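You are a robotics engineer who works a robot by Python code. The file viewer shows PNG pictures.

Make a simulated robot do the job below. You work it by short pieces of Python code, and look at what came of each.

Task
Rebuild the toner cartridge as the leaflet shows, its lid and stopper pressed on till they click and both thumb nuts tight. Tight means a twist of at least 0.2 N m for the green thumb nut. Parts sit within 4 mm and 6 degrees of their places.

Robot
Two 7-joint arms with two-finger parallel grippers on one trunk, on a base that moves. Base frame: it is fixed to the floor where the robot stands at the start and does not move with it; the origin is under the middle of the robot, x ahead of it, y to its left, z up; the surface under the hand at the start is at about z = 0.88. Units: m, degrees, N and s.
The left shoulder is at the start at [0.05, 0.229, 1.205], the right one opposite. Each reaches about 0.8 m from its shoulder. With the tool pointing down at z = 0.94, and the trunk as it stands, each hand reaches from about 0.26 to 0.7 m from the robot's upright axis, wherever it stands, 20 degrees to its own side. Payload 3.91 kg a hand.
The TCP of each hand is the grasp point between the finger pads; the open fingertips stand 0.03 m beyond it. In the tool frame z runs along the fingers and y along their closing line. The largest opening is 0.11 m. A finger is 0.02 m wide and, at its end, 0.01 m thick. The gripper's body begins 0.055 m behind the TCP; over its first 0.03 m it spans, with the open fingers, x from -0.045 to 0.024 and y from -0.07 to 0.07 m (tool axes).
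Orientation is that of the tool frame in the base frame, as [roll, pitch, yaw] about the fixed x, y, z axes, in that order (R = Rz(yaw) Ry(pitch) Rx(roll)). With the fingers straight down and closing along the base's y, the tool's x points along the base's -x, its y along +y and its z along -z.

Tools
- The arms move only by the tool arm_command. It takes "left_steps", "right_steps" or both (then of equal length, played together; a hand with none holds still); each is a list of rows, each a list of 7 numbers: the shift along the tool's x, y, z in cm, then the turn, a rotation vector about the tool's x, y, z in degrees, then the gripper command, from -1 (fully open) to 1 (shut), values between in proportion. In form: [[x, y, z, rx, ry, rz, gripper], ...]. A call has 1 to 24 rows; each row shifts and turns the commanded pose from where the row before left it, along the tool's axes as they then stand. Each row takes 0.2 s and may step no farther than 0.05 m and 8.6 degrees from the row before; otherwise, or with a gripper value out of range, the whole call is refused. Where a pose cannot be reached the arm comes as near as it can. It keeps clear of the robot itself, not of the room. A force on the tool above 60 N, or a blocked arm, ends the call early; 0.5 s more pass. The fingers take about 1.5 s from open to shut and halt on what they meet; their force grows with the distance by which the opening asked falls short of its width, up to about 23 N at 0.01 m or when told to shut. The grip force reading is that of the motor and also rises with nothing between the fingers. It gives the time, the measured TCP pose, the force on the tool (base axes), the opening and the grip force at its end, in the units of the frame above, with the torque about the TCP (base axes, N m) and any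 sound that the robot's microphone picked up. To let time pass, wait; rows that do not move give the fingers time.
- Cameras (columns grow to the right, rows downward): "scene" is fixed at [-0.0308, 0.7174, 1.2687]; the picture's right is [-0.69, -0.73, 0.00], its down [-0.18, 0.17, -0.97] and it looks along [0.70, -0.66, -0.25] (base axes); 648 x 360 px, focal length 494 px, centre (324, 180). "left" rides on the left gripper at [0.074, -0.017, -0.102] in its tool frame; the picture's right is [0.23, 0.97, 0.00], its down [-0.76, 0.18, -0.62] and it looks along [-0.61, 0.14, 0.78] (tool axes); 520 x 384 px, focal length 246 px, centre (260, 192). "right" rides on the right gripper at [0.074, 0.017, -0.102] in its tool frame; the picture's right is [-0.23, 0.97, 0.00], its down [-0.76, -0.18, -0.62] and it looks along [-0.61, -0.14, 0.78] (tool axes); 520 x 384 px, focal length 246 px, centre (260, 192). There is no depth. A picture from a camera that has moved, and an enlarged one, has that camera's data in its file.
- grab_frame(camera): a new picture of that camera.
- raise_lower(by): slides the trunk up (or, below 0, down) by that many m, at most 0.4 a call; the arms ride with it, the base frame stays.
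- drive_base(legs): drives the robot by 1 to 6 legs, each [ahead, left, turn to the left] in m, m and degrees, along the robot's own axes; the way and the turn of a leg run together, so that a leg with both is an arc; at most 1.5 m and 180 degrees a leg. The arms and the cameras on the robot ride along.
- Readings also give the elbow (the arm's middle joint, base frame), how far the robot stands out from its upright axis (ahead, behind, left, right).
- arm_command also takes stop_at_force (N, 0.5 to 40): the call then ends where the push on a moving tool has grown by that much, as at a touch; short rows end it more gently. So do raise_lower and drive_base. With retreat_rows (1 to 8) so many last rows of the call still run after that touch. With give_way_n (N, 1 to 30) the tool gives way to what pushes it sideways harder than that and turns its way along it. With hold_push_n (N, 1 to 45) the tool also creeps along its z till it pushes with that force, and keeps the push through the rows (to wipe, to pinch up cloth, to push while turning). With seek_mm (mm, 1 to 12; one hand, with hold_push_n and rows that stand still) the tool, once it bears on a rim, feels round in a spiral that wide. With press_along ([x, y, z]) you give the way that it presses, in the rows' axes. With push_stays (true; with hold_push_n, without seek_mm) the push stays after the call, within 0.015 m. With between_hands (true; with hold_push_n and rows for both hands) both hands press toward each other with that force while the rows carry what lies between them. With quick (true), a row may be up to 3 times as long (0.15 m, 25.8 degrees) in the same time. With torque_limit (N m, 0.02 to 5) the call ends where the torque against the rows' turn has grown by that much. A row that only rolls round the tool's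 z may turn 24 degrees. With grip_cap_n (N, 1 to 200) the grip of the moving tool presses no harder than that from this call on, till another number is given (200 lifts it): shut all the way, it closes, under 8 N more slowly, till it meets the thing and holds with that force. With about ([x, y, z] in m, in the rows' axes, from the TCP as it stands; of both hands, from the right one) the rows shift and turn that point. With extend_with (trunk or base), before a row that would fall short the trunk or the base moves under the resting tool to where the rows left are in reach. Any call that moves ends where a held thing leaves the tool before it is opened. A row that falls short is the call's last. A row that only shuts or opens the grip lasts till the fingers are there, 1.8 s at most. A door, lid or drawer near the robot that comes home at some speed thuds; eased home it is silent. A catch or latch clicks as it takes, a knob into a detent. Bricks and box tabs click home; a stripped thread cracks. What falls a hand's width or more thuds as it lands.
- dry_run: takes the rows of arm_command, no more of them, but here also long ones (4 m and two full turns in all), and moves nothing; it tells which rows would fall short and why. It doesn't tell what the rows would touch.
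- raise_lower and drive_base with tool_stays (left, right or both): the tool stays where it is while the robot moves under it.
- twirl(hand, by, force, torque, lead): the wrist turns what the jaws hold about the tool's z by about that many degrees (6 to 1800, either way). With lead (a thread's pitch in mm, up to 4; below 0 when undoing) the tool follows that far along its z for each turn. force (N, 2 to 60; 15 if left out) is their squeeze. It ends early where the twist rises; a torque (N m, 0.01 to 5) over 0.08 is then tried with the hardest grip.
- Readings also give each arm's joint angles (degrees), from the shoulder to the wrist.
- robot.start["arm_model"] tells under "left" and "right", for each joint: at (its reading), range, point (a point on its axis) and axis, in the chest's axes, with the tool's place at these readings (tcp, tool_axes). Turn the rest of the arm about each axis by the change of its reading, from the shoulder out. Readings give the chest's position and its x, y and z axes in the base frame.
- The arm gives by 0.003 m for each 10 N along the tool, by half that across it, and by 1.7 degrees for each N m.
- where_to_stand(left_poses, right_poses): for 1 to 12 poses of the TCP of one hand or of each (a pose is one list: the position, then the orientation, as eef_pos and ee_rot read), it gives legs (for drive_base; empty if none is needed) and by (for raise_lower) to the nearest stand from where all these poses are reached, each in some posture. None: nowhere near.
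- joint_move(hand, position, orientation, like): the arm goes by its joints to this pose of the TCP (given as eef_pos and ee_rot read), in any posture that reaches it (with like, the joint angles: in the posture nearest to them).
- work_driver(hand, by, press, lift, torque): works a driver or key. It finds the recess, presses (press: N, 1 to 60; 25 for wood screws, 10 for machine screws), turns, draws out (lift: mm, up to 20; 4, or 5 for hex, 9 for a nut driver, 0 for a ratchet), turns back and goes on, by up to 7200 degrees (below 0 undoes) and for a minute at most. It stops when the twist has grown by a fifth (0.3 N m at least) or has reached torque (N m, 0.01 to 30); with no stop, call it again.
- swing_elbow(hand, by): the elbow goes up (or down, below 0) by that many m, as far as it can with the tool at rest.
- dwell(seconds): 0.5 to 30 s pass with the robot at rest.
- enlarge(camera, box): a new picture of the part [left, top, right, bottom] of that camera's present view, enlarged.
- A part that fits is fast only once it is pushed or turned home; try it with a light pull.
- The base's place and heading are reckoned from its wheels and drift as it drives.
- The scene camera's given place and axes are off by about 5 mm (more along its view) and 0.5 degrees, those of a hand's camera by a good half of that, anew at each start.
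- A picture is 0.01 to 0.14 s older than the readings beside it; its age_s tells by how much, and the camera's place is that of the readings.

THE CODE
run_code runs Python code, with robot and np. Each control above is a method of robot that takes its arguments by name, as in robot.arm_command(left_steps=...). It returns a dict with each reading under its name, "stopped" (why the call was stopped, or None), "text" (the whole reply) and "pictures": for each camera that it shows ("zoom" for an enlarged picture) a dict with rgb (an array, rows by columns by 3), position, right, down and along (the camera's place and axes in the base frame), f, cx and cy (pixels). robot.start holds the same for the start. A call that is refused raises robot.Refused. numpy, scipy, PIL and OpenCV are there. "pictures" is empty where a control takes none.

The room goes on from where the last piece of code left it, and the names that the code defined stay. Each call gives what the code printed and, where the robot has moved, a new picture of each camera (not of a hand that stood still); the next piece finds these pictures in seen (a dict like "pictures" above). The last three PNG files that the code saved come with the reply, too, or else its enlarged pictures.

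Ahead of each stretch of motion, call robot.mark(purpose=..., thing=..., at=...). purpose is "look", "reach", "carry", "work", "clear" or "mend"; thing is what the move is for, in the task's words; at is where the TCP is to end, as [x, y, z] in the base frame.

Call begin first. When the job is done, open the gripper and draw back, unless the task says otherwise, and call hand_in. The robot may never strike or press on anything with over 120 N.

Request:
begin()

```text
The code runs in /workdir/runs/start0.
t: 0.0
left_eef_pos: [0.3494, 0.2279, 1.1591]
left_ee_rot: [-180.0, 0.0, -179.9]
left_ft_force: [-0.4, -0.7, 0.4]
left_ft_torque: [0.03, 0.0, -0.02]
left_grip_width: 0.1099
left_gripper_force: 0.1
left_joint angles: [-27.5, 129.9, 45.9, 121.7, 125.4, -81.0, 53.7]
left_elbow: [0.1596, 0.4574, 1.3857]
right_eef_pos: [0.4811, -0.0826, 1.1542]
right_ee_rot: [-180.0, 0.0, -179.9]
right_ft_force: [-0.3, 0.0, -0.6]
right_ft_torque: [0.03, 0.0, 0.02]
right_grip_width: 0.1099
right_gripper_force: 0.0
right_joint angles: [97.7, 22.4, -75.2, 84.7, -84.3, 108.2, -115.9]
right_elbow: [0.3426, -0.3302, 1.248]
trunk travel left (down, up): [-0.425, 0.078]
robot x, y, heading: [-0.0015, -0.0034, -0.0]
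stands out: [0.528, 0.295, 0.529, 0.397]
chest position: [0.0005, -0.0003, 1.205]
chest axes: [[1.0, 0.0, 0.0], [0.0, 1.0, 0.0], [0.0, 0.0, 1.0]]
at 0 s; pictures: scene, right, left
```

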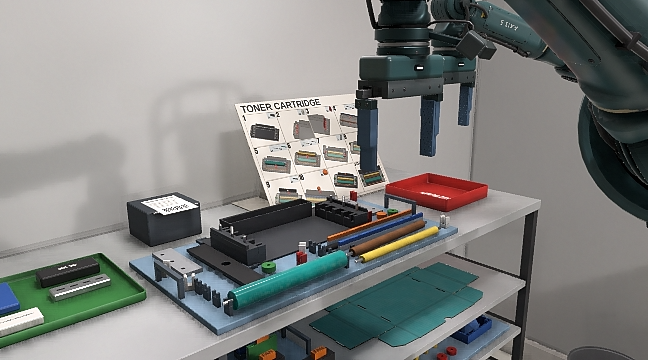

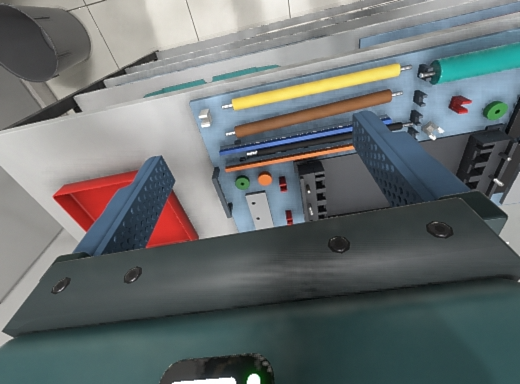

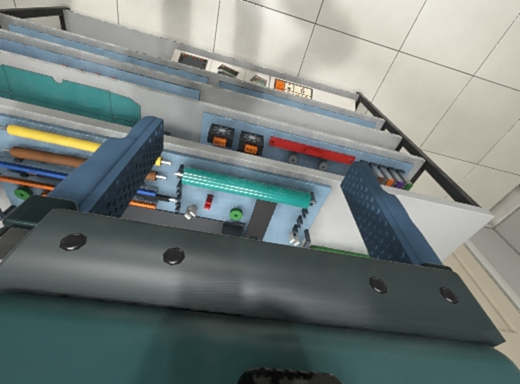

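```python
import pprint
s=robot.start
print(s.keys())
print({k:v for k,v in s.items() if k not in('pictures',)})
r=robot.enlarge(camera="scene", box=[225,85,400,215])
print(r['text'])
r=robot.enlarge(camera="scene", box=[120,170,470,345])
```

```text
dict_keys(['stopped', 'text', 't', 'left_eef_pos', 'left_ee_rot', 'left_ft_force', 'left_ft_torque', 'left_grip_width', 'left_gripper_force', 'left_joint angles', 'left_elbow', 'right_eef_pos', 'right_ee_rot', 'right_ft_force', 'right_ft_torque', 'right_grip_width', 'right_gripper_force', 'right_joint angles', 'right_elbow', 'trunk travel left (down, up)', 'robot x, y, heading', 'stands out', 'chest position', 'chest axes', 'pictures', 'arm_model'])
{'stopped': None, 'text': 't: 0.0\nleft_eef_pos: [0.3494, 0.2279, 1.1591]\nleft_ee_rot: [-180.0, 0.0, -179.9]\nleft_ft_force: [-0.4, -0.7, 0.4]\nleft_ft_torque: [0.03, 0.0, -0.02]\nleft_grip_width: 0.1099\nleft_gripper_force: 0.1\nleft_joint angles: [-27.5, 129.9, 45.9, 121.7, 125.4, -81.0, 53.7]\nleft_elbow: [0.1596, 0.4574, 1.3857]\nright_eef_pos: [0.4811, -0.0826, 1.1542]\nright_ee_rot: [-180.0, 0.0, -179.9]\nright_ft_force: [-0.3, 0.0, -0.6]\nright_ft_torque: [0.03, 0.0, 0.02]\nright_grip_width: 0.1099\nright_gripper_force: 0.0\nright_joint angles: [97.7, 22.4, -75.2, 84.7, -84.3, 108.2, -115.9]\nright_elbow: [0.3426, -0.3302, 1.248]\ntrunk travel left (down, up): [-0.425, 0.078]\nrobot x, y, heading: [-0.0015, -0.0034, -0.0]\nstands out: [0.528, 0.295, 0.529, 0.397]\nchest position: [0.0005, -0.0003, 1.205]\nchest axes: [[1.0, 0.0, 0.0], [0.0, 1.0, 0.0], [0.0, 0.0, 1.0]]', 't': 0.0, 'left_eef_pos': [0.3494, 0.2279, 1.1591], 'left_ee_rot': [-180.0, 0.0, -179.9], 'left_ft_force': [-0.4, -0.7, 0.4], 'left_ft_torque': [0.03, 0.0, -0.02], 'left_grip_width': 0.1099, 'left_gripper_force':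 0.1, 'left_joint angles': [-27.5, 129.9, 45.9, 121.7, 125.4, -81.0, 53.7], 'left_elbow': [0.1596, 0.4574, 1.3857], 'right_eef_pos': [0.4811, -0.0826, 1.1542], 'right_ee_rot': [-180.0, 0.0, -179.9], 'right_ft_force': [-0.3, 0.0, -0.6], 'right_ft_torque': [0.03, 0.0, 0.02], 'right_grip_width': 0.1099, 'right_gripper_force': 0.0, 'right_joint angles': [97.7, 22.4, -75.2, 84.7, -84.3, 108.2, -115.9], 'right_elbow': [0.3426, -0.3302, 1.248], 'trunk travel left (down, up)': [-0.425, 0.078], 'robot x, y, heading': [-0.0015, -0.0034, -0.0], 'stands out': [0.528, 0.295, 0.529, 0.397], 'chest position': [0.0005, -0.0003, 1.205], 'chest axes': [[1.0, 0.0, 0.0], [0.0, 1.0, 0.0], [0.0, 0.0, 1.0]], 'arm_model': {'left': {'at': [-27.48, 129.89, 45.88, 121.71, 125.37, -80.97, 53.69], 'range': [[-66.0, 170.0], [-23.0, 147.0], [-147.0, 147.0], [2.0, 144.0], [-164.0, 164.0], [-115.0, 115.0], [-172.0, 172.0]], 'point': [[0.05, 0.1646, 0.0], [0.05, 0.229, 0.0], [0.0775, 0.3004, 0.0529], [0.1592, 0.4576, 0.1797], [0.2296, 0.3895, 0.1761], [0.3492, 0.2273, 0.1442], [0.3492, 0.2274, 0.0892]], 'axis': [[0.0, -1.0, 0.0], [0.8872, 0.0, -0.4614], [-0.2959, -0.7672, -0.569], [0.3905, 0.4465, -0.8051], [-0.5861, 0.795, 0.1567], [-0.805, -0.5933, -0.0005], [-0.0006, 0.0, 1.0]], 'slides': [False, False, False, False, False, False, False], 'tcp': [0.3493, 0.2274, -0.0458], 'tool_axes': [[-1.0, -0.0014, -0.0006], [-0.0014, 1.0, 0.0], [0.0006, 0.0, -1.0]]}, 'right': {'at': [97.65, 22.38, -75.22, 84.7, -84.29, 108.19, -115.85], 'range': [[-66.0, 170.0], [-23.0, 147.0], [-147.0, 147.0], [2.0, 144.0], [-164.0, 164.0], [-115.0, 115.0], [-172.0, 172.0]], 'point': [[0.05, -0.1646, 0.0], [0.05, -0.229, 0.0], [0.1352, -0.2644, 0.0114], [0.3407, -0.3292, 0.0442], [0.3981, -0.2563, 0.076], [0.4826, -0.0819, 0.1397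], [0.4826, -0.0819, 0.0847]], 'axis': [[0.0, -1.0, 0.0], [0.1331, 0.0, -0.9911], [0.9164, -0.3808, 0.1231], [-0.225, -0.2359, 0.9454], [0.4142, 0.8551, 0.3119], [-0.8999, 0.436, -0.0001], [0.0, -0.0003, -1.0]], 'slides': [False, False, False, False, False, False, False], 'tcp': [0.4826, -0.0819, -0.0503], 'tool_axes': [[-1.0, -0.0001, 0.0], [-0.0001, 1.0, -0.0003], [0.0, -0.0003, -1.0]]}}}
2.77 times; it has an f, cx and cy of its own
at 0 s; pictures: 002_zoom.png, 003_zoom.png
```

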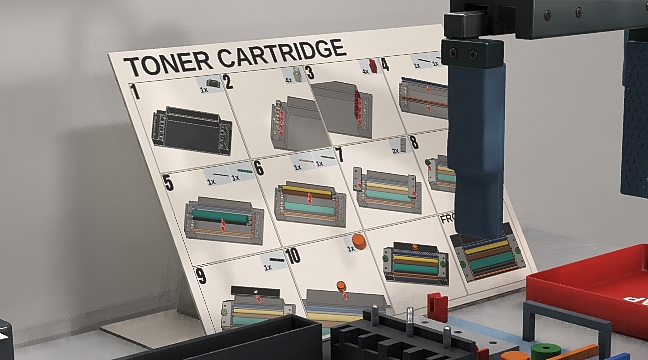

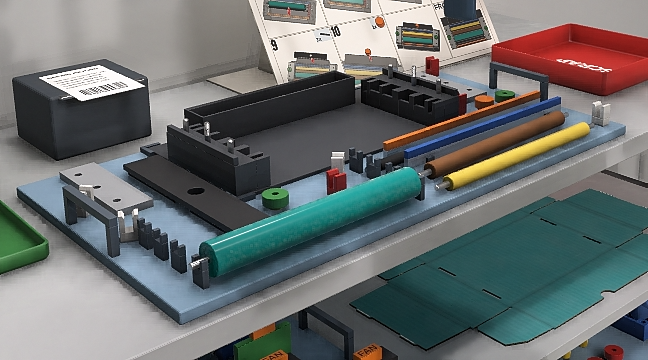

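```python
from PIL import Image
import cv2
def zoom(cam,box,name=None,scale=2):
    r=robot.enlarge(camera=cam, box=box)
    p=r['pictures']['zoom']
    if name:
        im=Image.fromarray(p['rgb'])
        im=im.resize((im.width*scale,im.height*scale),Image.LANCZOS)
        im.save(name)
    return p
zoom('scene',[250,100,358,160],'a.png')
zoom('scene',[255,135,363,195],'b.png')
zoom('scene',[300,150,408,210],'c.png')
```

```text
at 0 s; pictures: a.png, b.png, c.png
```

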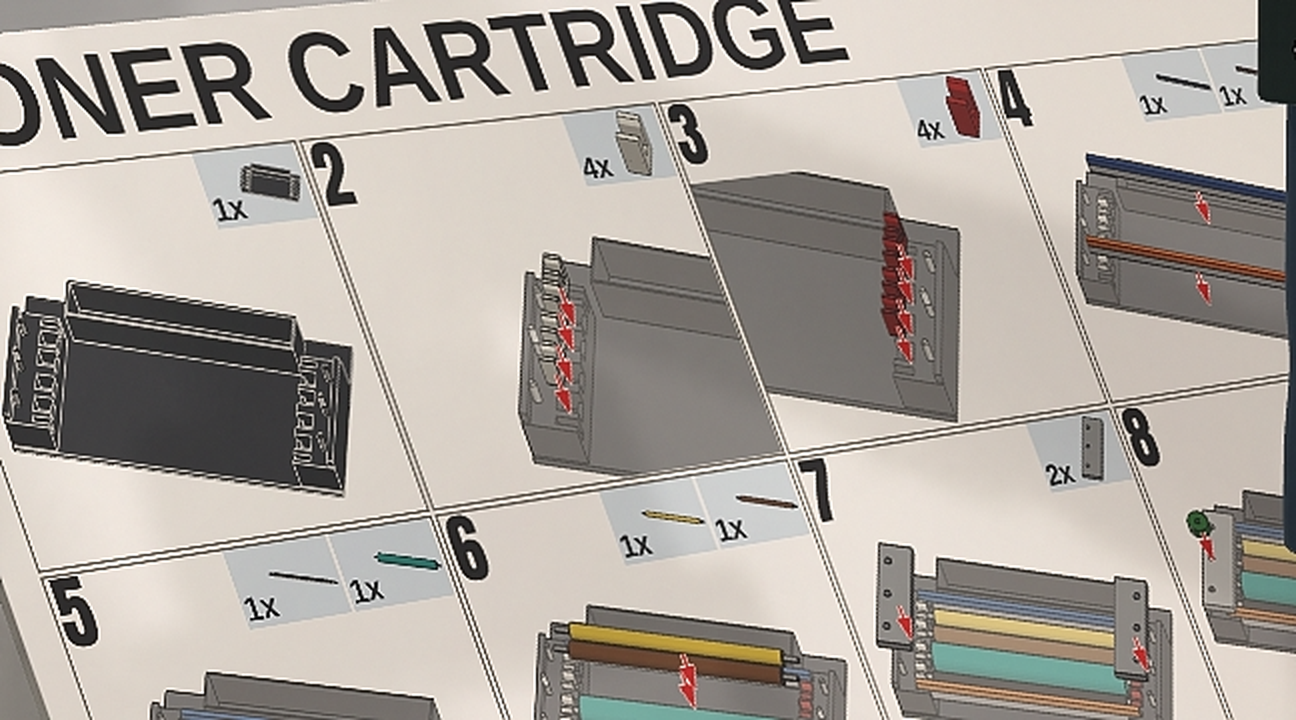

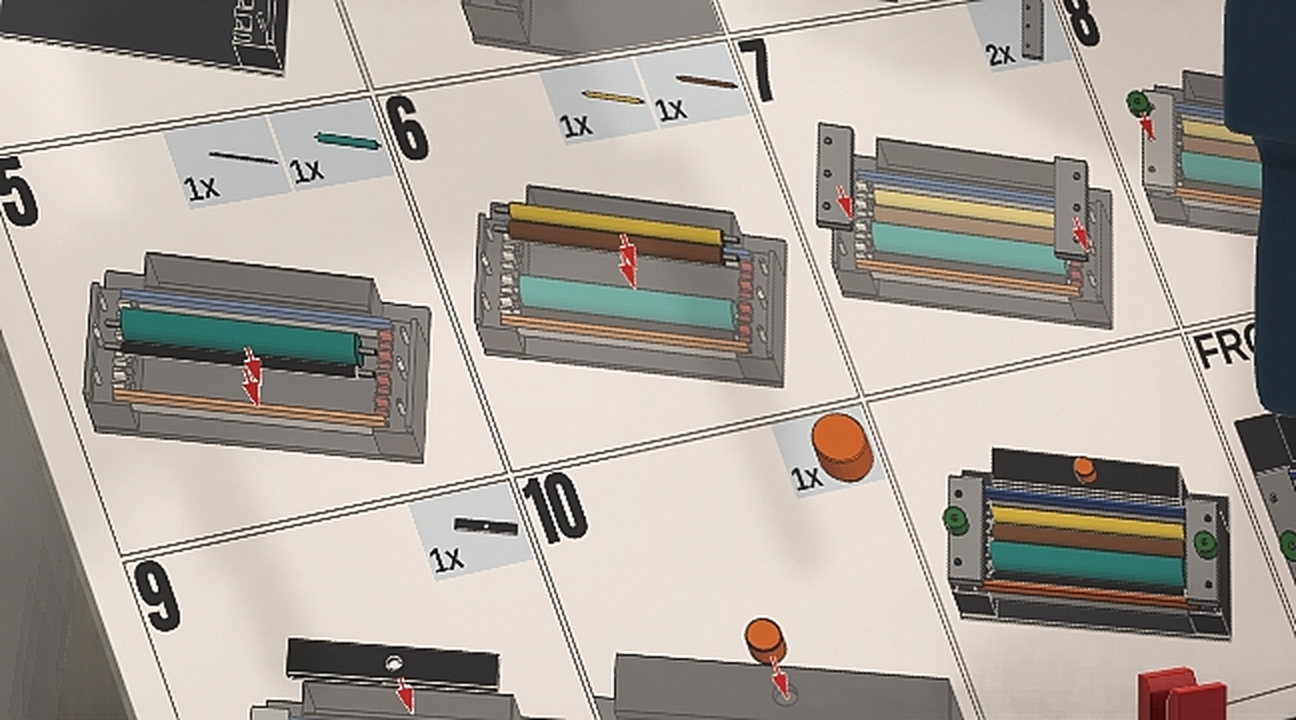

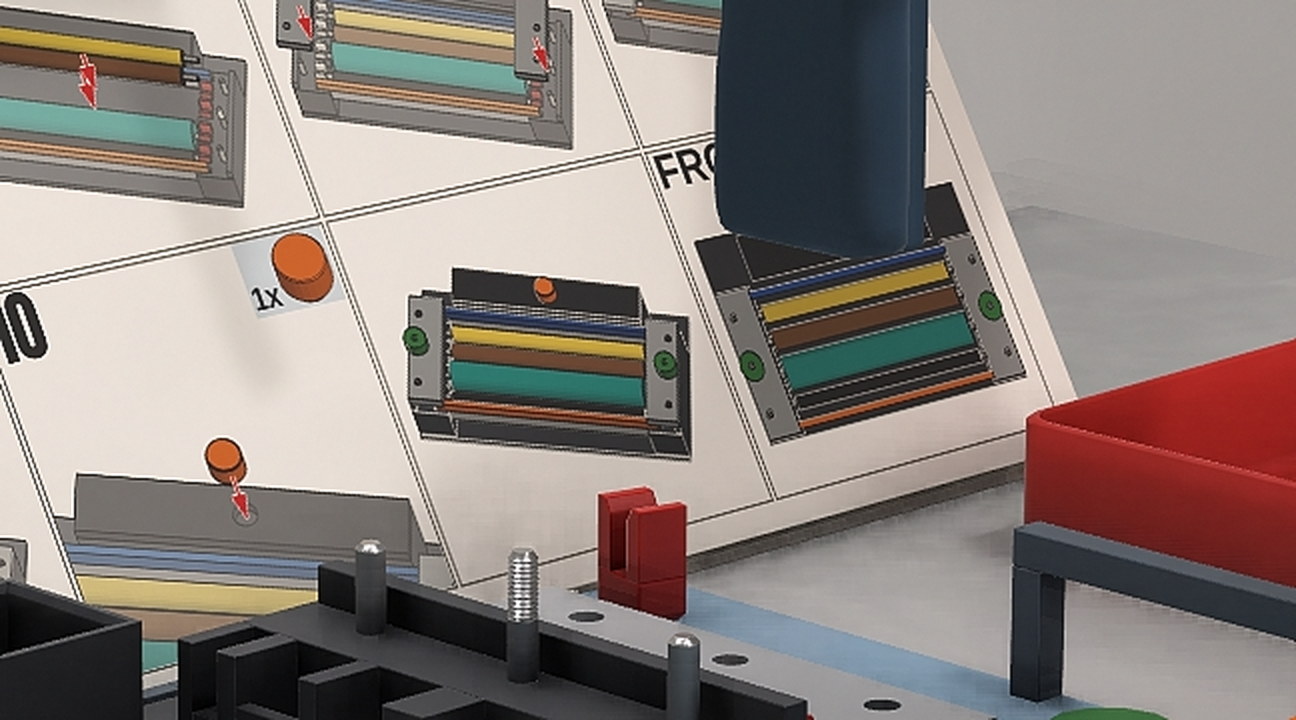

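```python
zoom('scene',[125,230,245,340],'a.png')
zoom('scene',[200,190,330,290],'b.png')
zoom('scene',[300,185,460,275],'c.png')
```

```text
at 0 s; pictures: a.png, b.png, c.png
```

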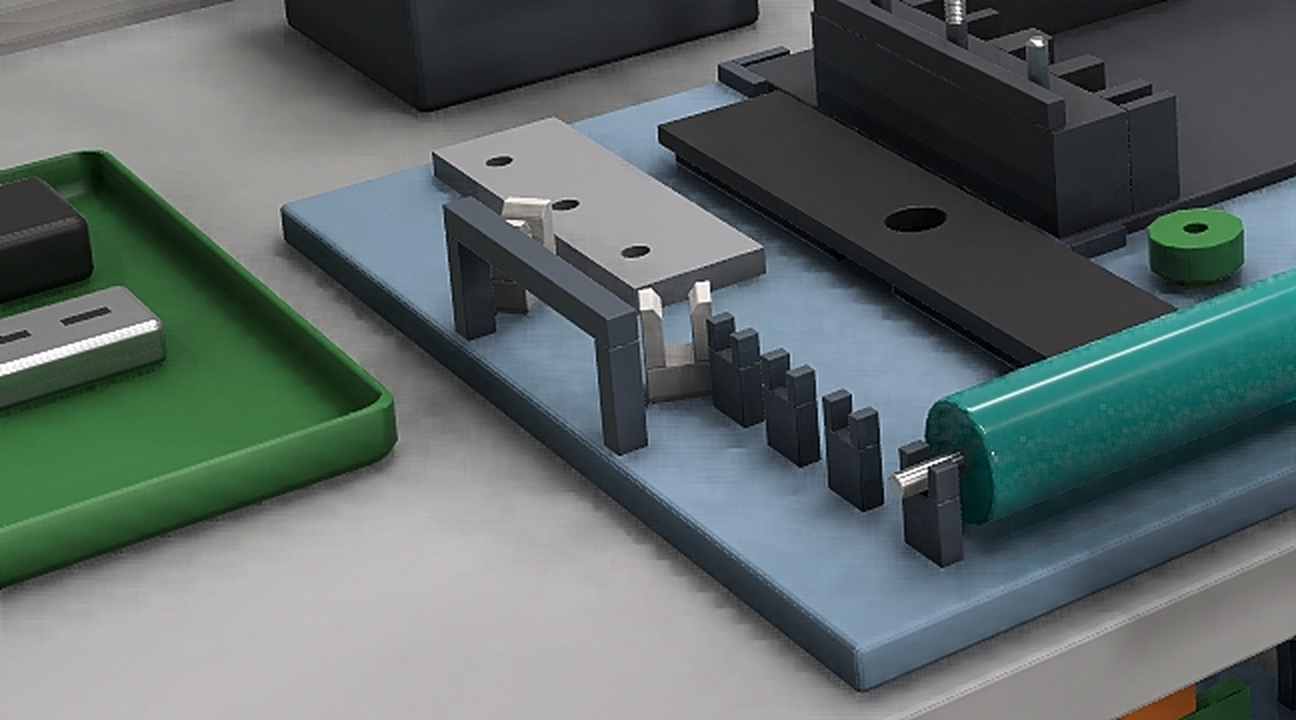

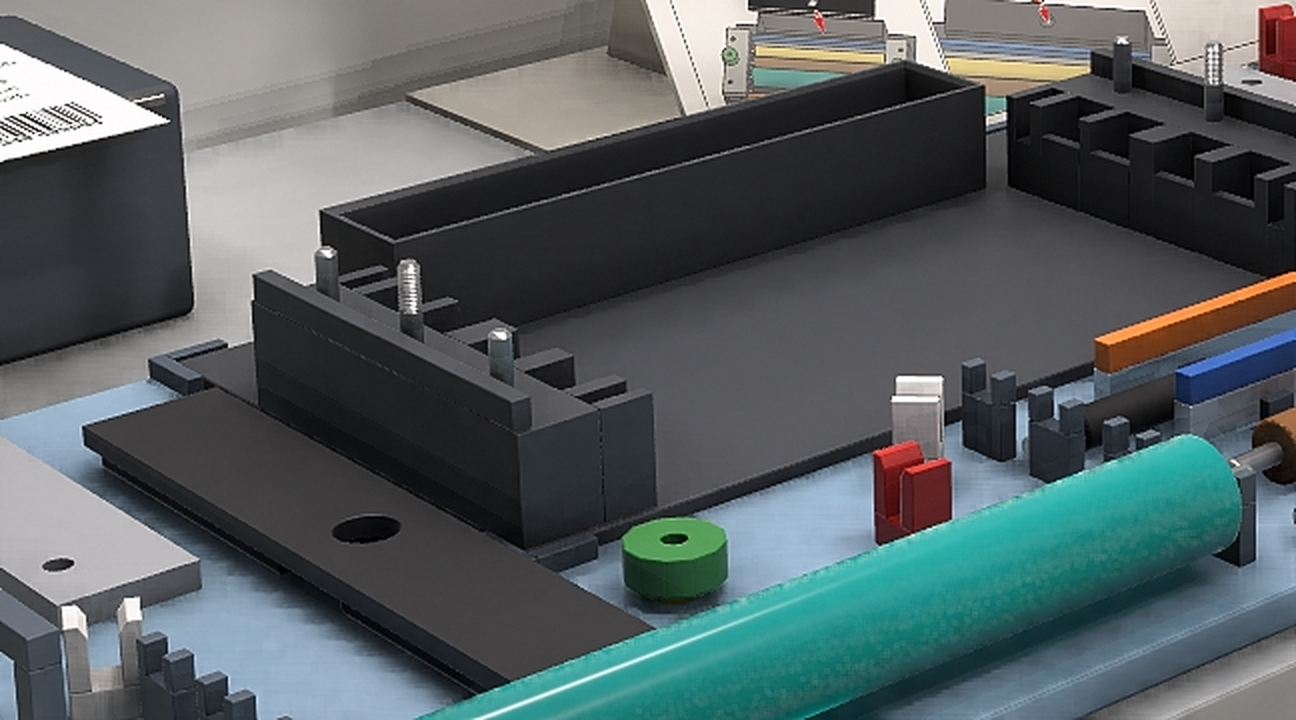

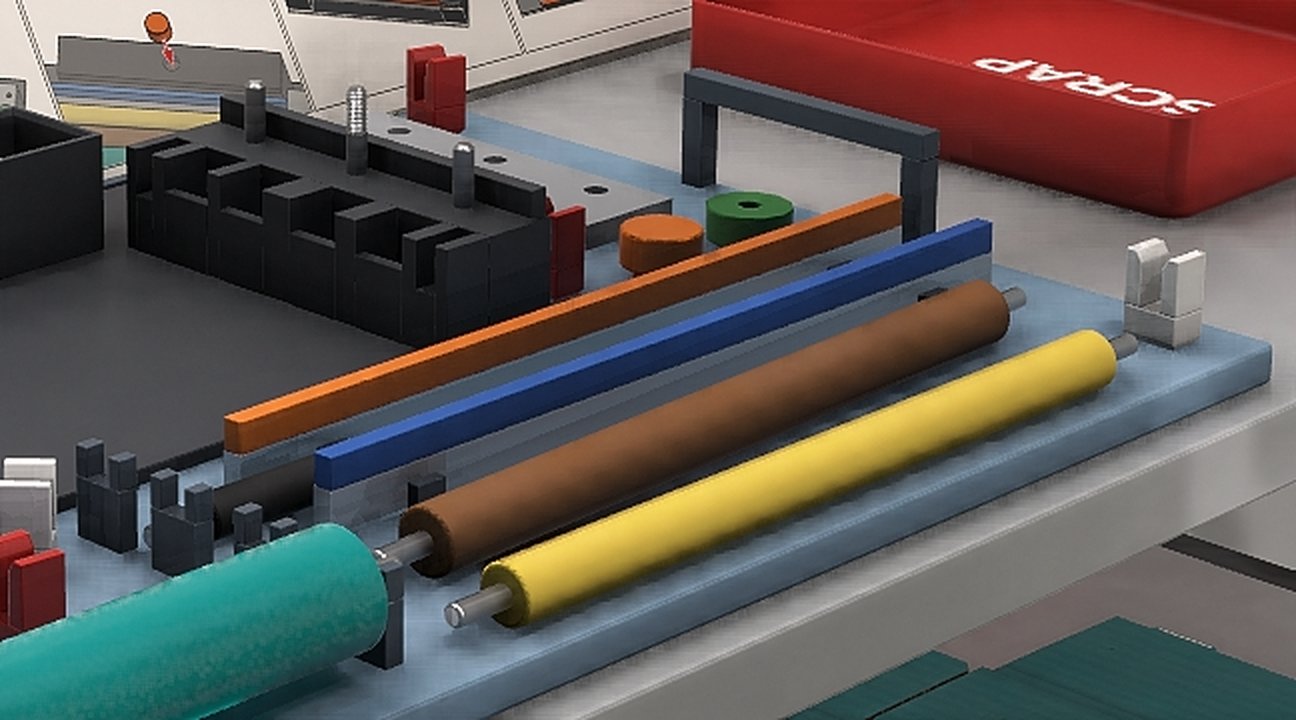

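```python
zoom('right',[180,80,350,240],'a.png')
zoom('right',[350,40,520,210],'b.png')
zoom('left',[150,140,340,260],'c.png')
```

```text
at 0 s; pictures: a.png, b.png, c.png
```

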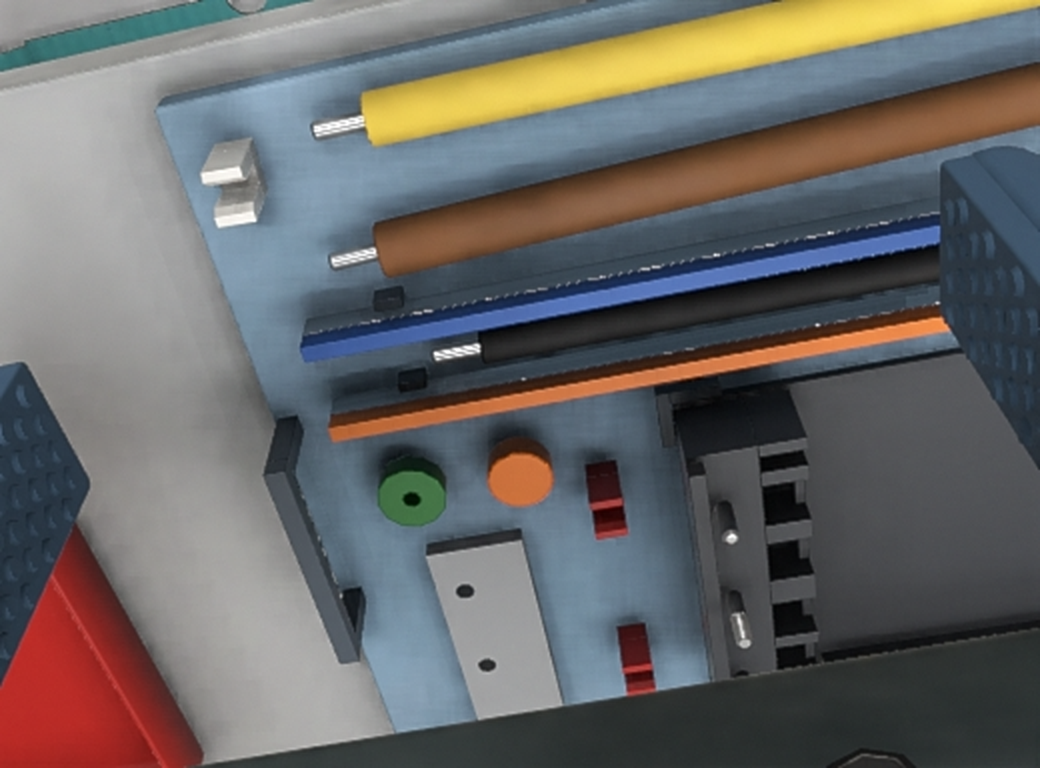

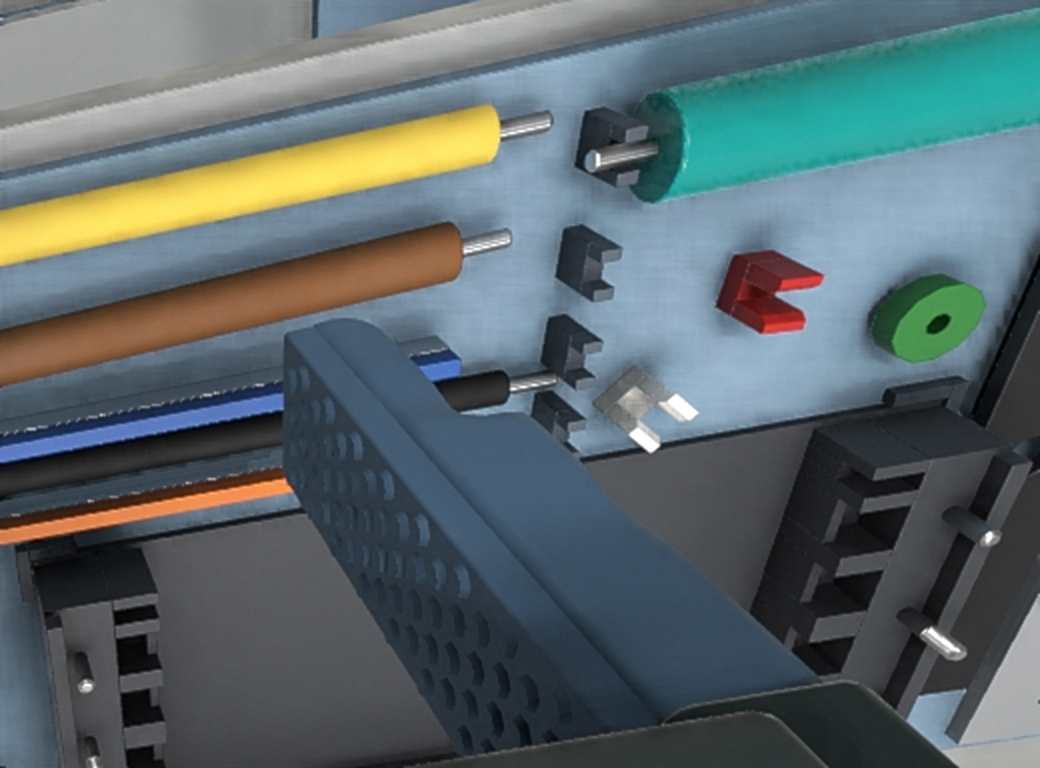

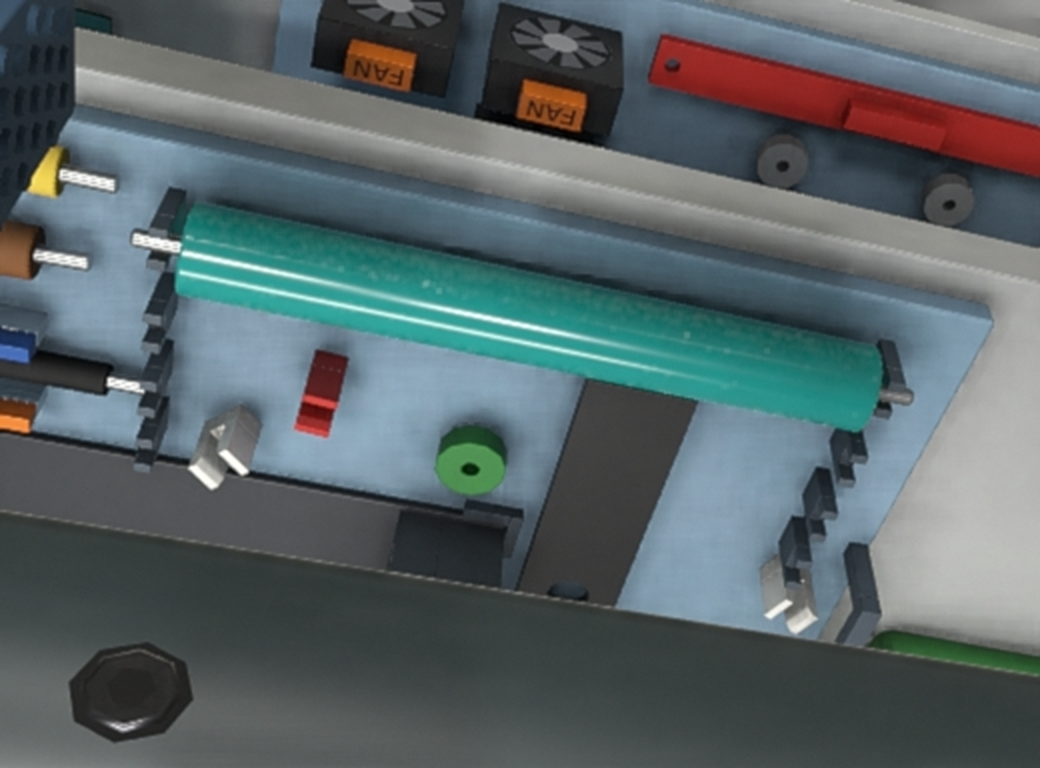

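```python
from scipy.spatial.transform import Rotation as Rot
def cam(p):
    return dict(pos=np.array(p['position'],float),R=np.array([p['right'],p['down'],p['along']],float).T,f=p['f'],cx=p['cx'],cy=p['cy'])
def ray(p,u,v):
    c=cam(p); d=c['R']@np.array([(u-c['cx'])/c['f'],(v-c['cy'])/c['f'],1.0]); return c['pos'],d/np.linalg.norm(d)
def onz(p,u,v,z):
    o,d=ray(p,u,v); return o+d*(z-o[2])/d[2]
def proj(p,X):
    c=cam(p); X=np.asarray(X,float); q=(X-c['pos'])@np.linalg.inv(c['R']).T
    return np.stack([c['cx']+c['f']*q[...,0]/q[...,2],c['cy']+c['f']*q[...,1]/q[...,2]],-1)
def tri(*obs):
    A=np.zeros((3,3));b=np.zeros(3);rs=[]
    for p,u,v in obs:
        o,d=ray(p,u,v);M=np.eye(3)-np.outer(d,d);A+=M;b+=M@o;rs.append((o,M))
    X=np.linalg.solve(A,b)
    return X.round(4),[round(float(np.linalg.norm(M@(X-o)))*1000,1) for o,M in rs]
P0={k:robot.grab_frame(camera=k)['pictures'][k] for k in('scene','left','right')}
for k in P0: print(k,{a:b for a,b in P0[k].items() if a!='rgb'})
zs=zoom('scene',[125,230,245,340]);print({a:b for a,b in zs.items() if a!='rgb'},zs['rgb'].shape)
zs2=zoom('scene',[200,190,330,290]);zs3=zoom('scene',[300,185,460,275])
zr1=zoom('right',[180,80,350,240]);zr2=zoom('right',[350,40,520,210]);zl=zoom('left',[150,140,340,260])
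def T(*obs): return tri(*[(p,u/2,v/2) for p,u,v in obs])
print('nut L hole',T((zs2,675,539),(zr2,938,323),(zl,470,468)))
print('nut R hole',T((zs3,750,205),(zr1,411,498)))
print('tray FL corner',T((zs,858,652),(zl,990,320)))
print('tray FR corner',T((zs3,1270,345),(zr1,158,106)))
print('stud R',T((zs3,357,88),(zr1,744,642)))
print('stud L',T((zs2,408,262),(zr2,958,652)))
print('pin L front',T((zs2,502,332),(zr2,992,538)))
print('pin R front',T((zs3,463,145),(zr1,731,538)))
print('yellow L end',T((zs3,455,613),(zr2,552,120),(zl,116,185)))
```

```text
scene {'position': array([-0.0308,  0.7174,  1.2687]), 'right': array([-0.6857, -0.7279,  0.    ]), 'down': array([-0.1818,  0.1712, -0.9683]), 'along': array([ 0.7049, -0.6639, -0.2497]), 'f': 494.5, 'cx': 324.0, 'cy': 180.0, 'age_s': 0.098}
left {'position': array([0.2757, 0.2099, 1.2601]), 'right': array([-0.2287,  0.9735,  0.003 ]), 'down': array([0.7615, 0.1769, 0.6236]), 'along': array([ 0.6065,  0.1449, -0.7818]), 'f': 245.7, 'cx': 260.0, 'cy': 192.0, 'age_s': 0.03}
right {'position': array([ 0.41  , -0.0638,  1.2556]), 'right': array([2.279e-01, 9.737e-01, 5.000e-04]), 'down': array([ 0.7613, -0.1785,  0.6234]), 'along': array([ 0.607 , -0.1418, -0.7819]), 'f': 245.7, 'cx': 260.0, 'cy': 192.0, 'age_s': 0.027}
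{'position': array([-0.0308,  0.7174,  1.2687]), 'right': array([-0.6857, -0.7279,  0.    ]), 'down': array([-0.1818,  0.1712, -0.9683]), 'along': array([ 0.7049, -0.6639, -0.2497]), 'f': 1618.5, 'cx': 778.9, 'cy': -163.6, 'age_s': 0.098} (360, 648, 3)
nut L hole (array([0.6153, 0.2406, 0.9091]), [1.4, 2.4, 1.5])
nut R hole (array([ 0.655 , -0.1512,  0.9115]), [2.6, 2.6])
tray FL corner (array([0.5191, 0.4046, 0.8955]), [0.6, 0.6])
tray FR corner (array([ 0.5046, -0.1878,  0.9002]), [2.3, 2.3])
stud R (array([ 0.7106, -0.0434,  0.9564]), [2.4, 2.4])
stud L (array([0.7162, 0.2474, 0.9548]), [2.1, 2.1])
pin L front (array([0.6741, 0.2478, 0.9478]), [1.7, 1.7])
pin R front (array([ 0.6686, -0.0423,  0.9494]), [2.5, 2.5])
yellow L end (array([0.5257, 0.1139, 0.9052]), [1.8, 2.0, 1.5])
at 0 s; pictures: 019_zoom.png, 020_zoom.png, 021_zoom.png
```

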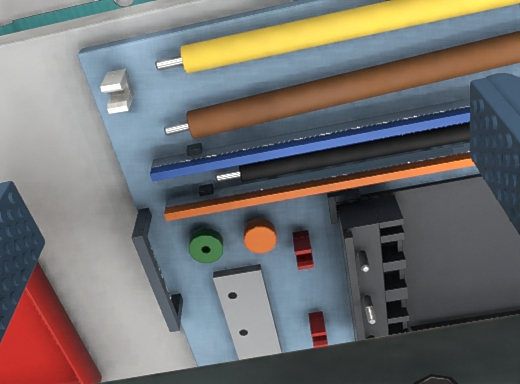

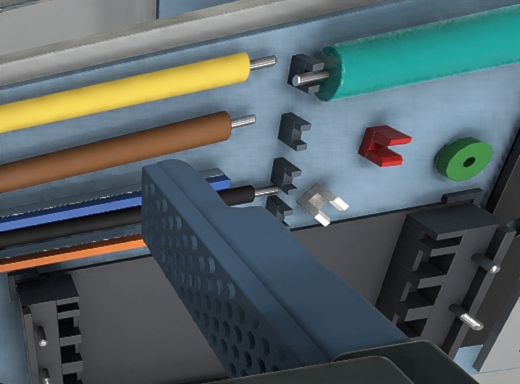

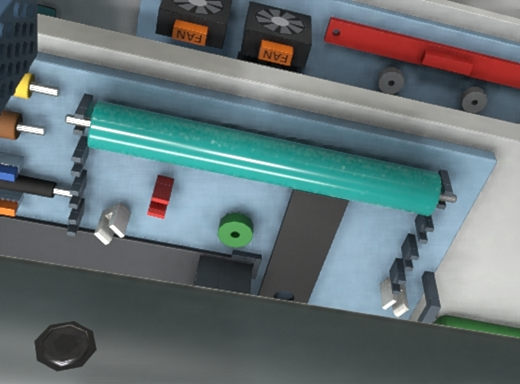

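```python
ze1=zoom('scene',[305,190,385,235],'a.png')
ze2=zoom('scene',[205,215,285,270],'b.png')
ze3=zoom('scene',[275,230,345,275],'c.png')
```

```text
at 0 s; pictures: a.png, b.png, c.png
```

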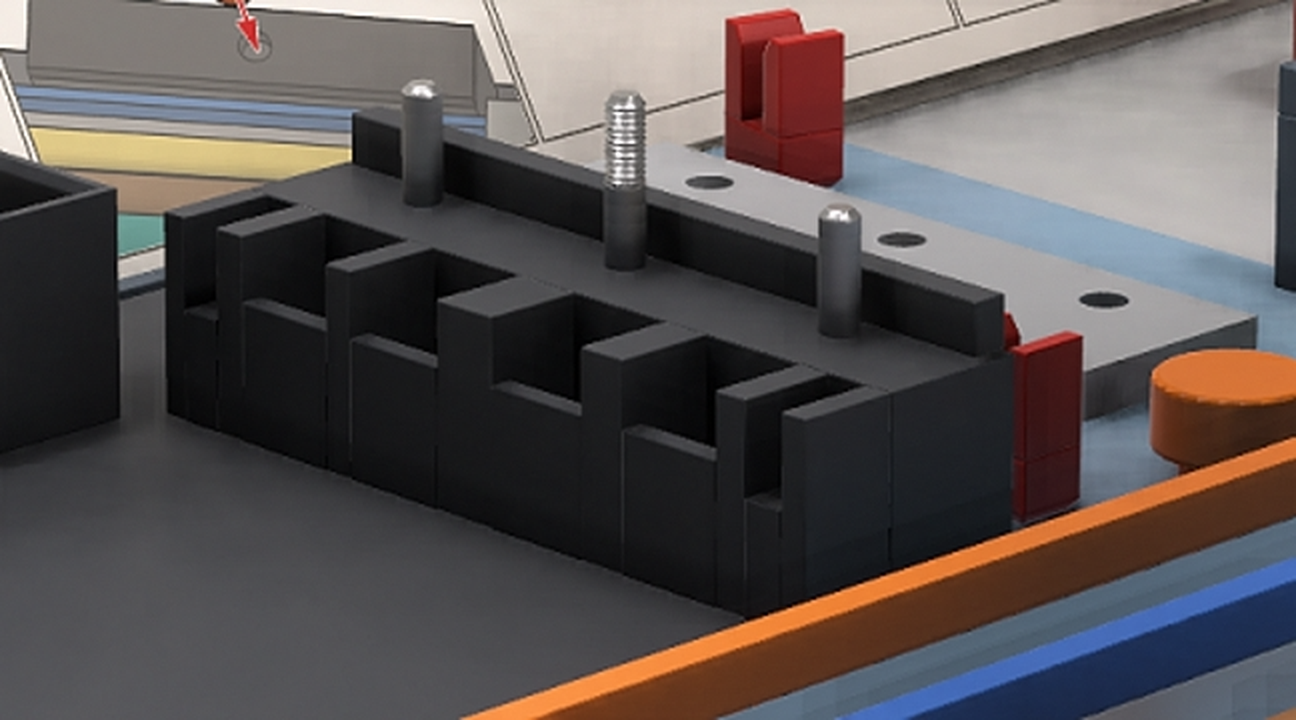

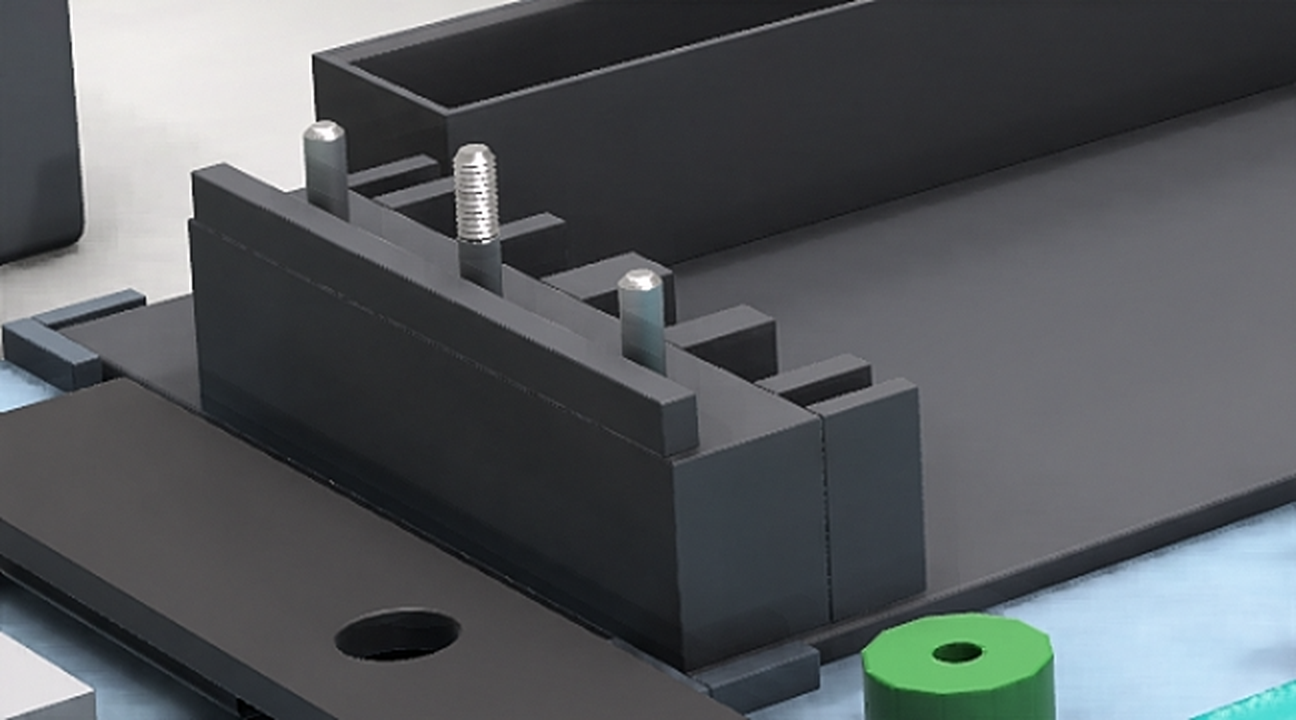

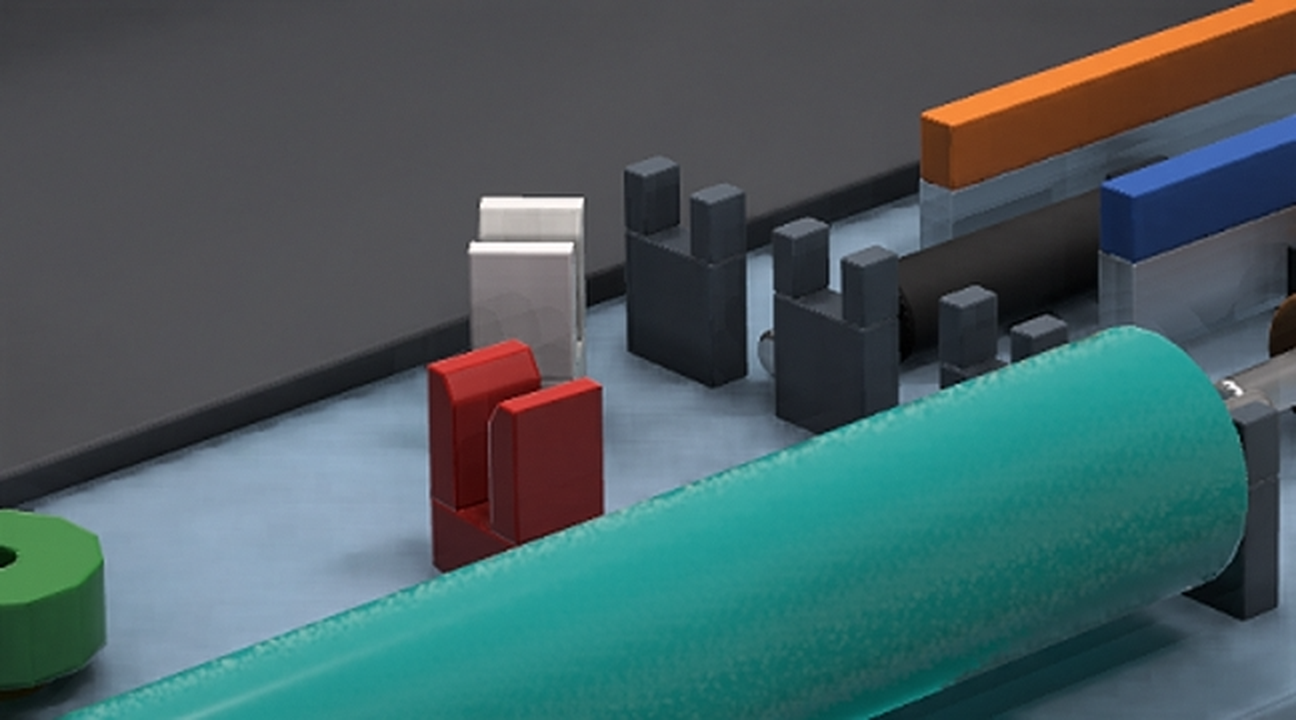

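```python
zoom('scene',[280,105,345,142],'a.png')
zq1=zoom('right',[280,150,367,225],'b.png')
zq2=zoom('right',[440,125,520,205],'c.png')
```

```text
at 0 s; pictures: a.png, b.png, c.png
```

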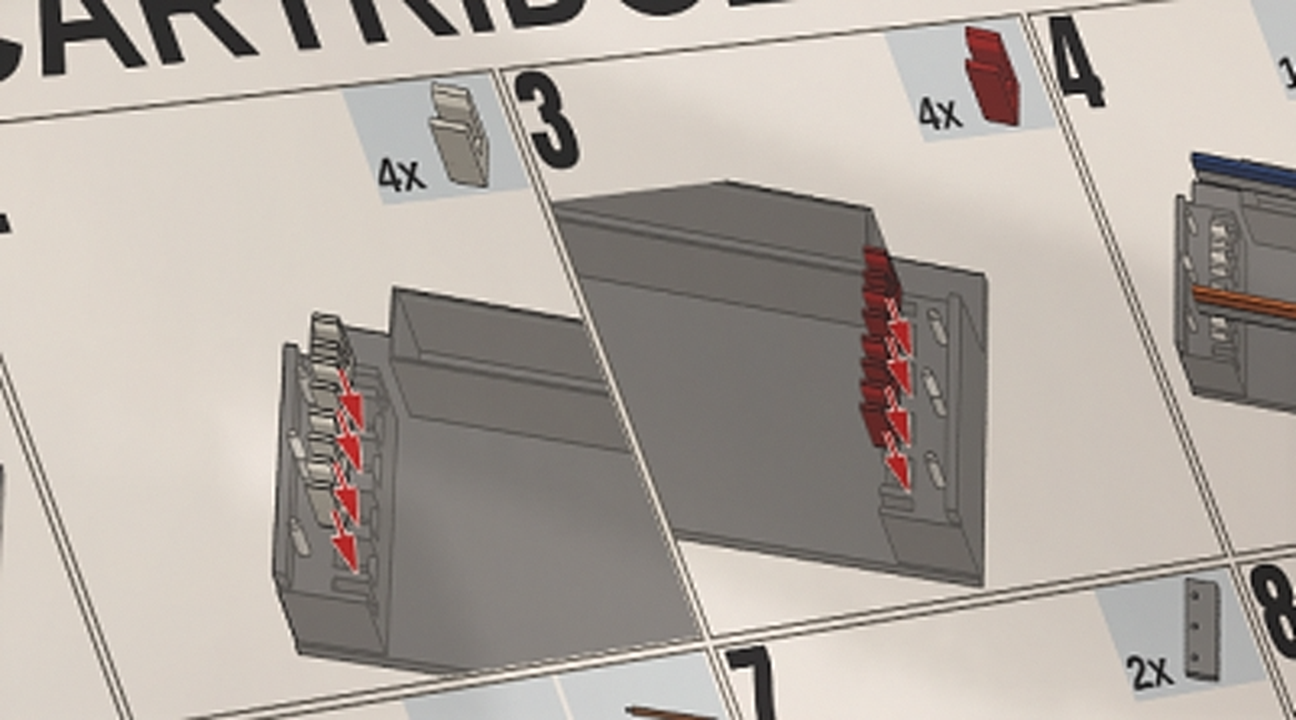

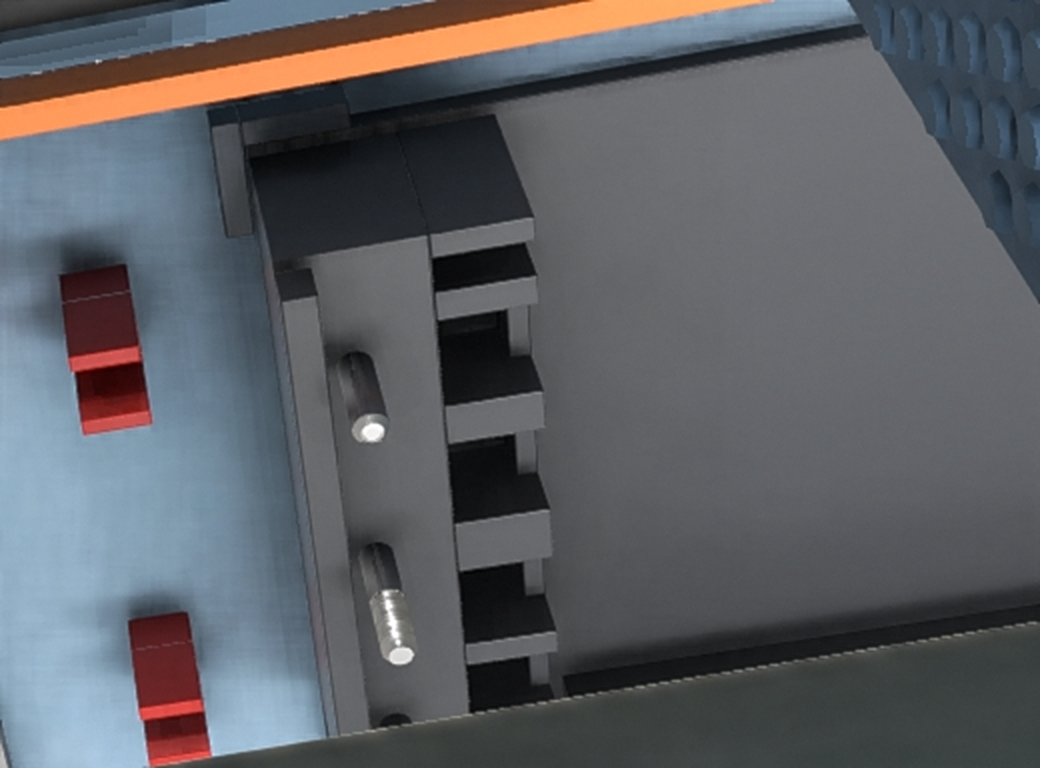

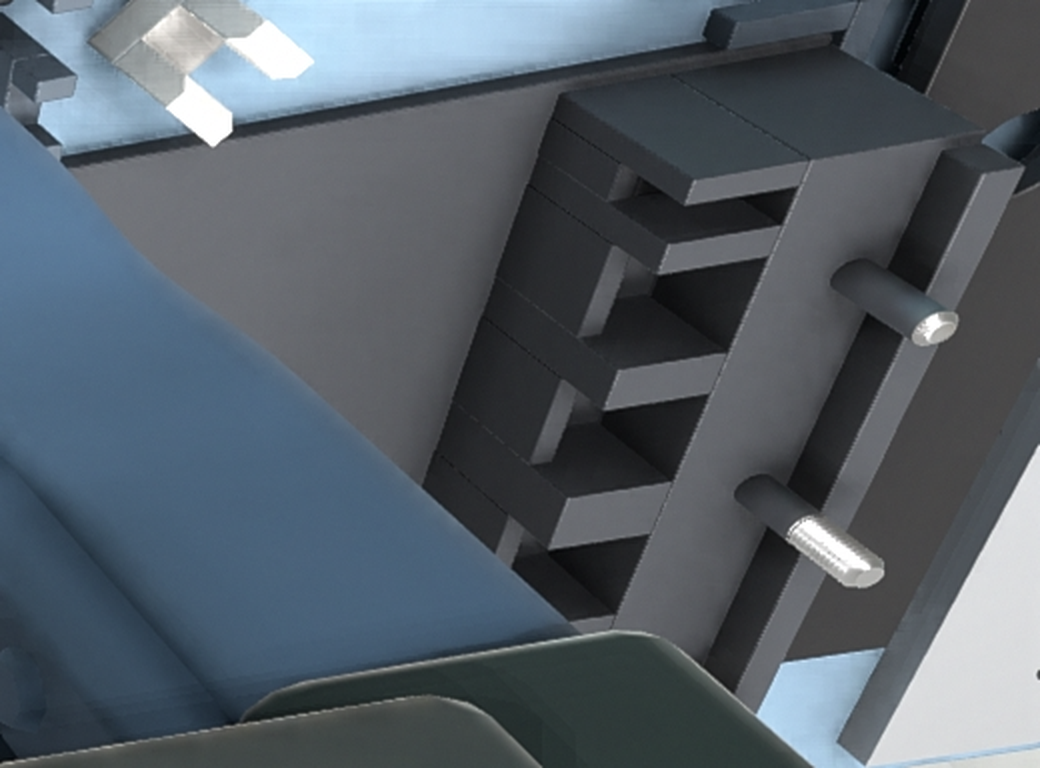

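```python
pts={
'Rfront_in_top':((ze1,804,421),(zq1,533,218)),
'Rfront_in_top2':((ze1,783,411),(zq1,535,239)),
'Rw1a':((ze1,742,402),(zq1,537,277)),
'Rw1b':((ze1,717,392),(zq1,538,300)),
'Rw2a':((ze1,622,360),(zq1,543,392)),
'Rw2b':((ze1,583,347),(zq1,544,427)),
'Rw3a':((ze1,492,317),(zq1,550,509)),
'Rw3b':((ze1,439,299),(zq1,553,555)),
'Rw4a':((ze1,350,271),(zq1,556,631)),
'Rw4b':((ze1,327,264),(zq1,557,651)),
'Rmid_top':((ze1,889,393),(zq1,428,235)),
'Rin_bot':((ze1,804,640),(zq1,496,115)),
'studtop':((ze1,625,92),(zq1,401,656)),
'pintop':((ze1,839,207),(zq1,372,432)),
'ridge_in_top':((ze1,975,301),(zq1,317,296)),
'ridge_out_top':((ze1,1003,294),(zq1,281,302)),
'R2 top a':((ze1,1022,349),(zq1,139,348)),
'R2 top b':((ze1,1082,335),(zq1,70,358)),
'R2 bot b':((ze1,1079,507),(zq1,60,275)),
}
for k,v in pts.items(): print(k,T(*v))
```

```text
Rfront_in_top (array([ 0.6465, -0.0123,  0.9318]), [2.2, 2.2])
Rfront_in_top2 (array([ 0.6503, -0.0123,  0.9322]), [2.3, 2.3])
Rw1a (array([ 0.6581, -0.0124,  0.9316]), [2.2, 2.2])
Rw1b (array([ 0.6626, -0.0125,  0.9317]), [2.3, 2.3])
Rw2a (array([ 0.6813, -0.0131,  0.9317]), [2.1, 2.1])
Rw2b (array([ 0.6889, -0.0133,  0.9316]), [2.2, 2.2])
Rw3a (array([ 0.707 , -0.0136,  0.9316]), [2.1, 2.1])
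Rw3b (array([ 0.7176, -0.0137,  0.9317]), [2.1, 2.1])
Rw4a (array([ 0.7362, -0.0143,  0.9313]), [2.1, 2.1])
Rw4b (array([ 0.7412, -0.0145,  0.9312]), [2.0, 2.0])
Rmid_top (array([ 0.6459, -0.0284,  0.9321]), [2.4, 2.4])
Rin_bot (array([ 0.6462, -0.0123,  0.9015]), [1.9, 1.9])
studtop (array([ 0.7107, -0.0432,  0.957 ]), [2.3, 2.3])
pintop (array([ 0.6684, -0.0422,  0.9499]), [2.4, 2.4])
ridge_in_top (array([ 0.6475, -0.047 ,  0.9405]), [2.4, 2.4])
ridge_out_top (array([ 0.6474, -0.0525,  0.9403]), [2.4, 2.4])
R2 top a (array([ 0.6643, -0.076 ,  0.9231]), [2.5, 2.5])
R2 top b (array([ 0.6636, -0.0876,  0.9229]), [2.3, 2.3])
R2 bot b (array([ 0.6641, -0.088 ,  0.8975]), [1.9, 1.9])
at 0 s; pictures: none, as the robot has not moved
```

```python
import time
r=robot.grab_frame(camera='right');print(r.keys(),r['text'])
zf=zoom('scene',[345,50,485,180],'a.png')
zf2=zoom('scene',[350,120,450,180],'b.png')
print(robot.where_to_stand(left_poses=[[0.75,0.23,0.96,180,0,90],[0.72,0.385,0.95,180,0,180],[0.80,0.10,0.96,180,0,180],[0.54,0.27,0.95,180,0,180]],right_poses=[[0.81,-0.13,0.95,180,0,180],[0.75,-0.02,0.96,180,0,-90],[0.54,-0.175,0.95,180,0,180],[0.67,0.23,0.96,180,0,-90]])['text'])
```

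```text
dict_keys(['stopped', 'text', 'taken', 'pictures']) taken
legs: None
by: None
at 0 s; pictures: scene, a.png, b.png
```

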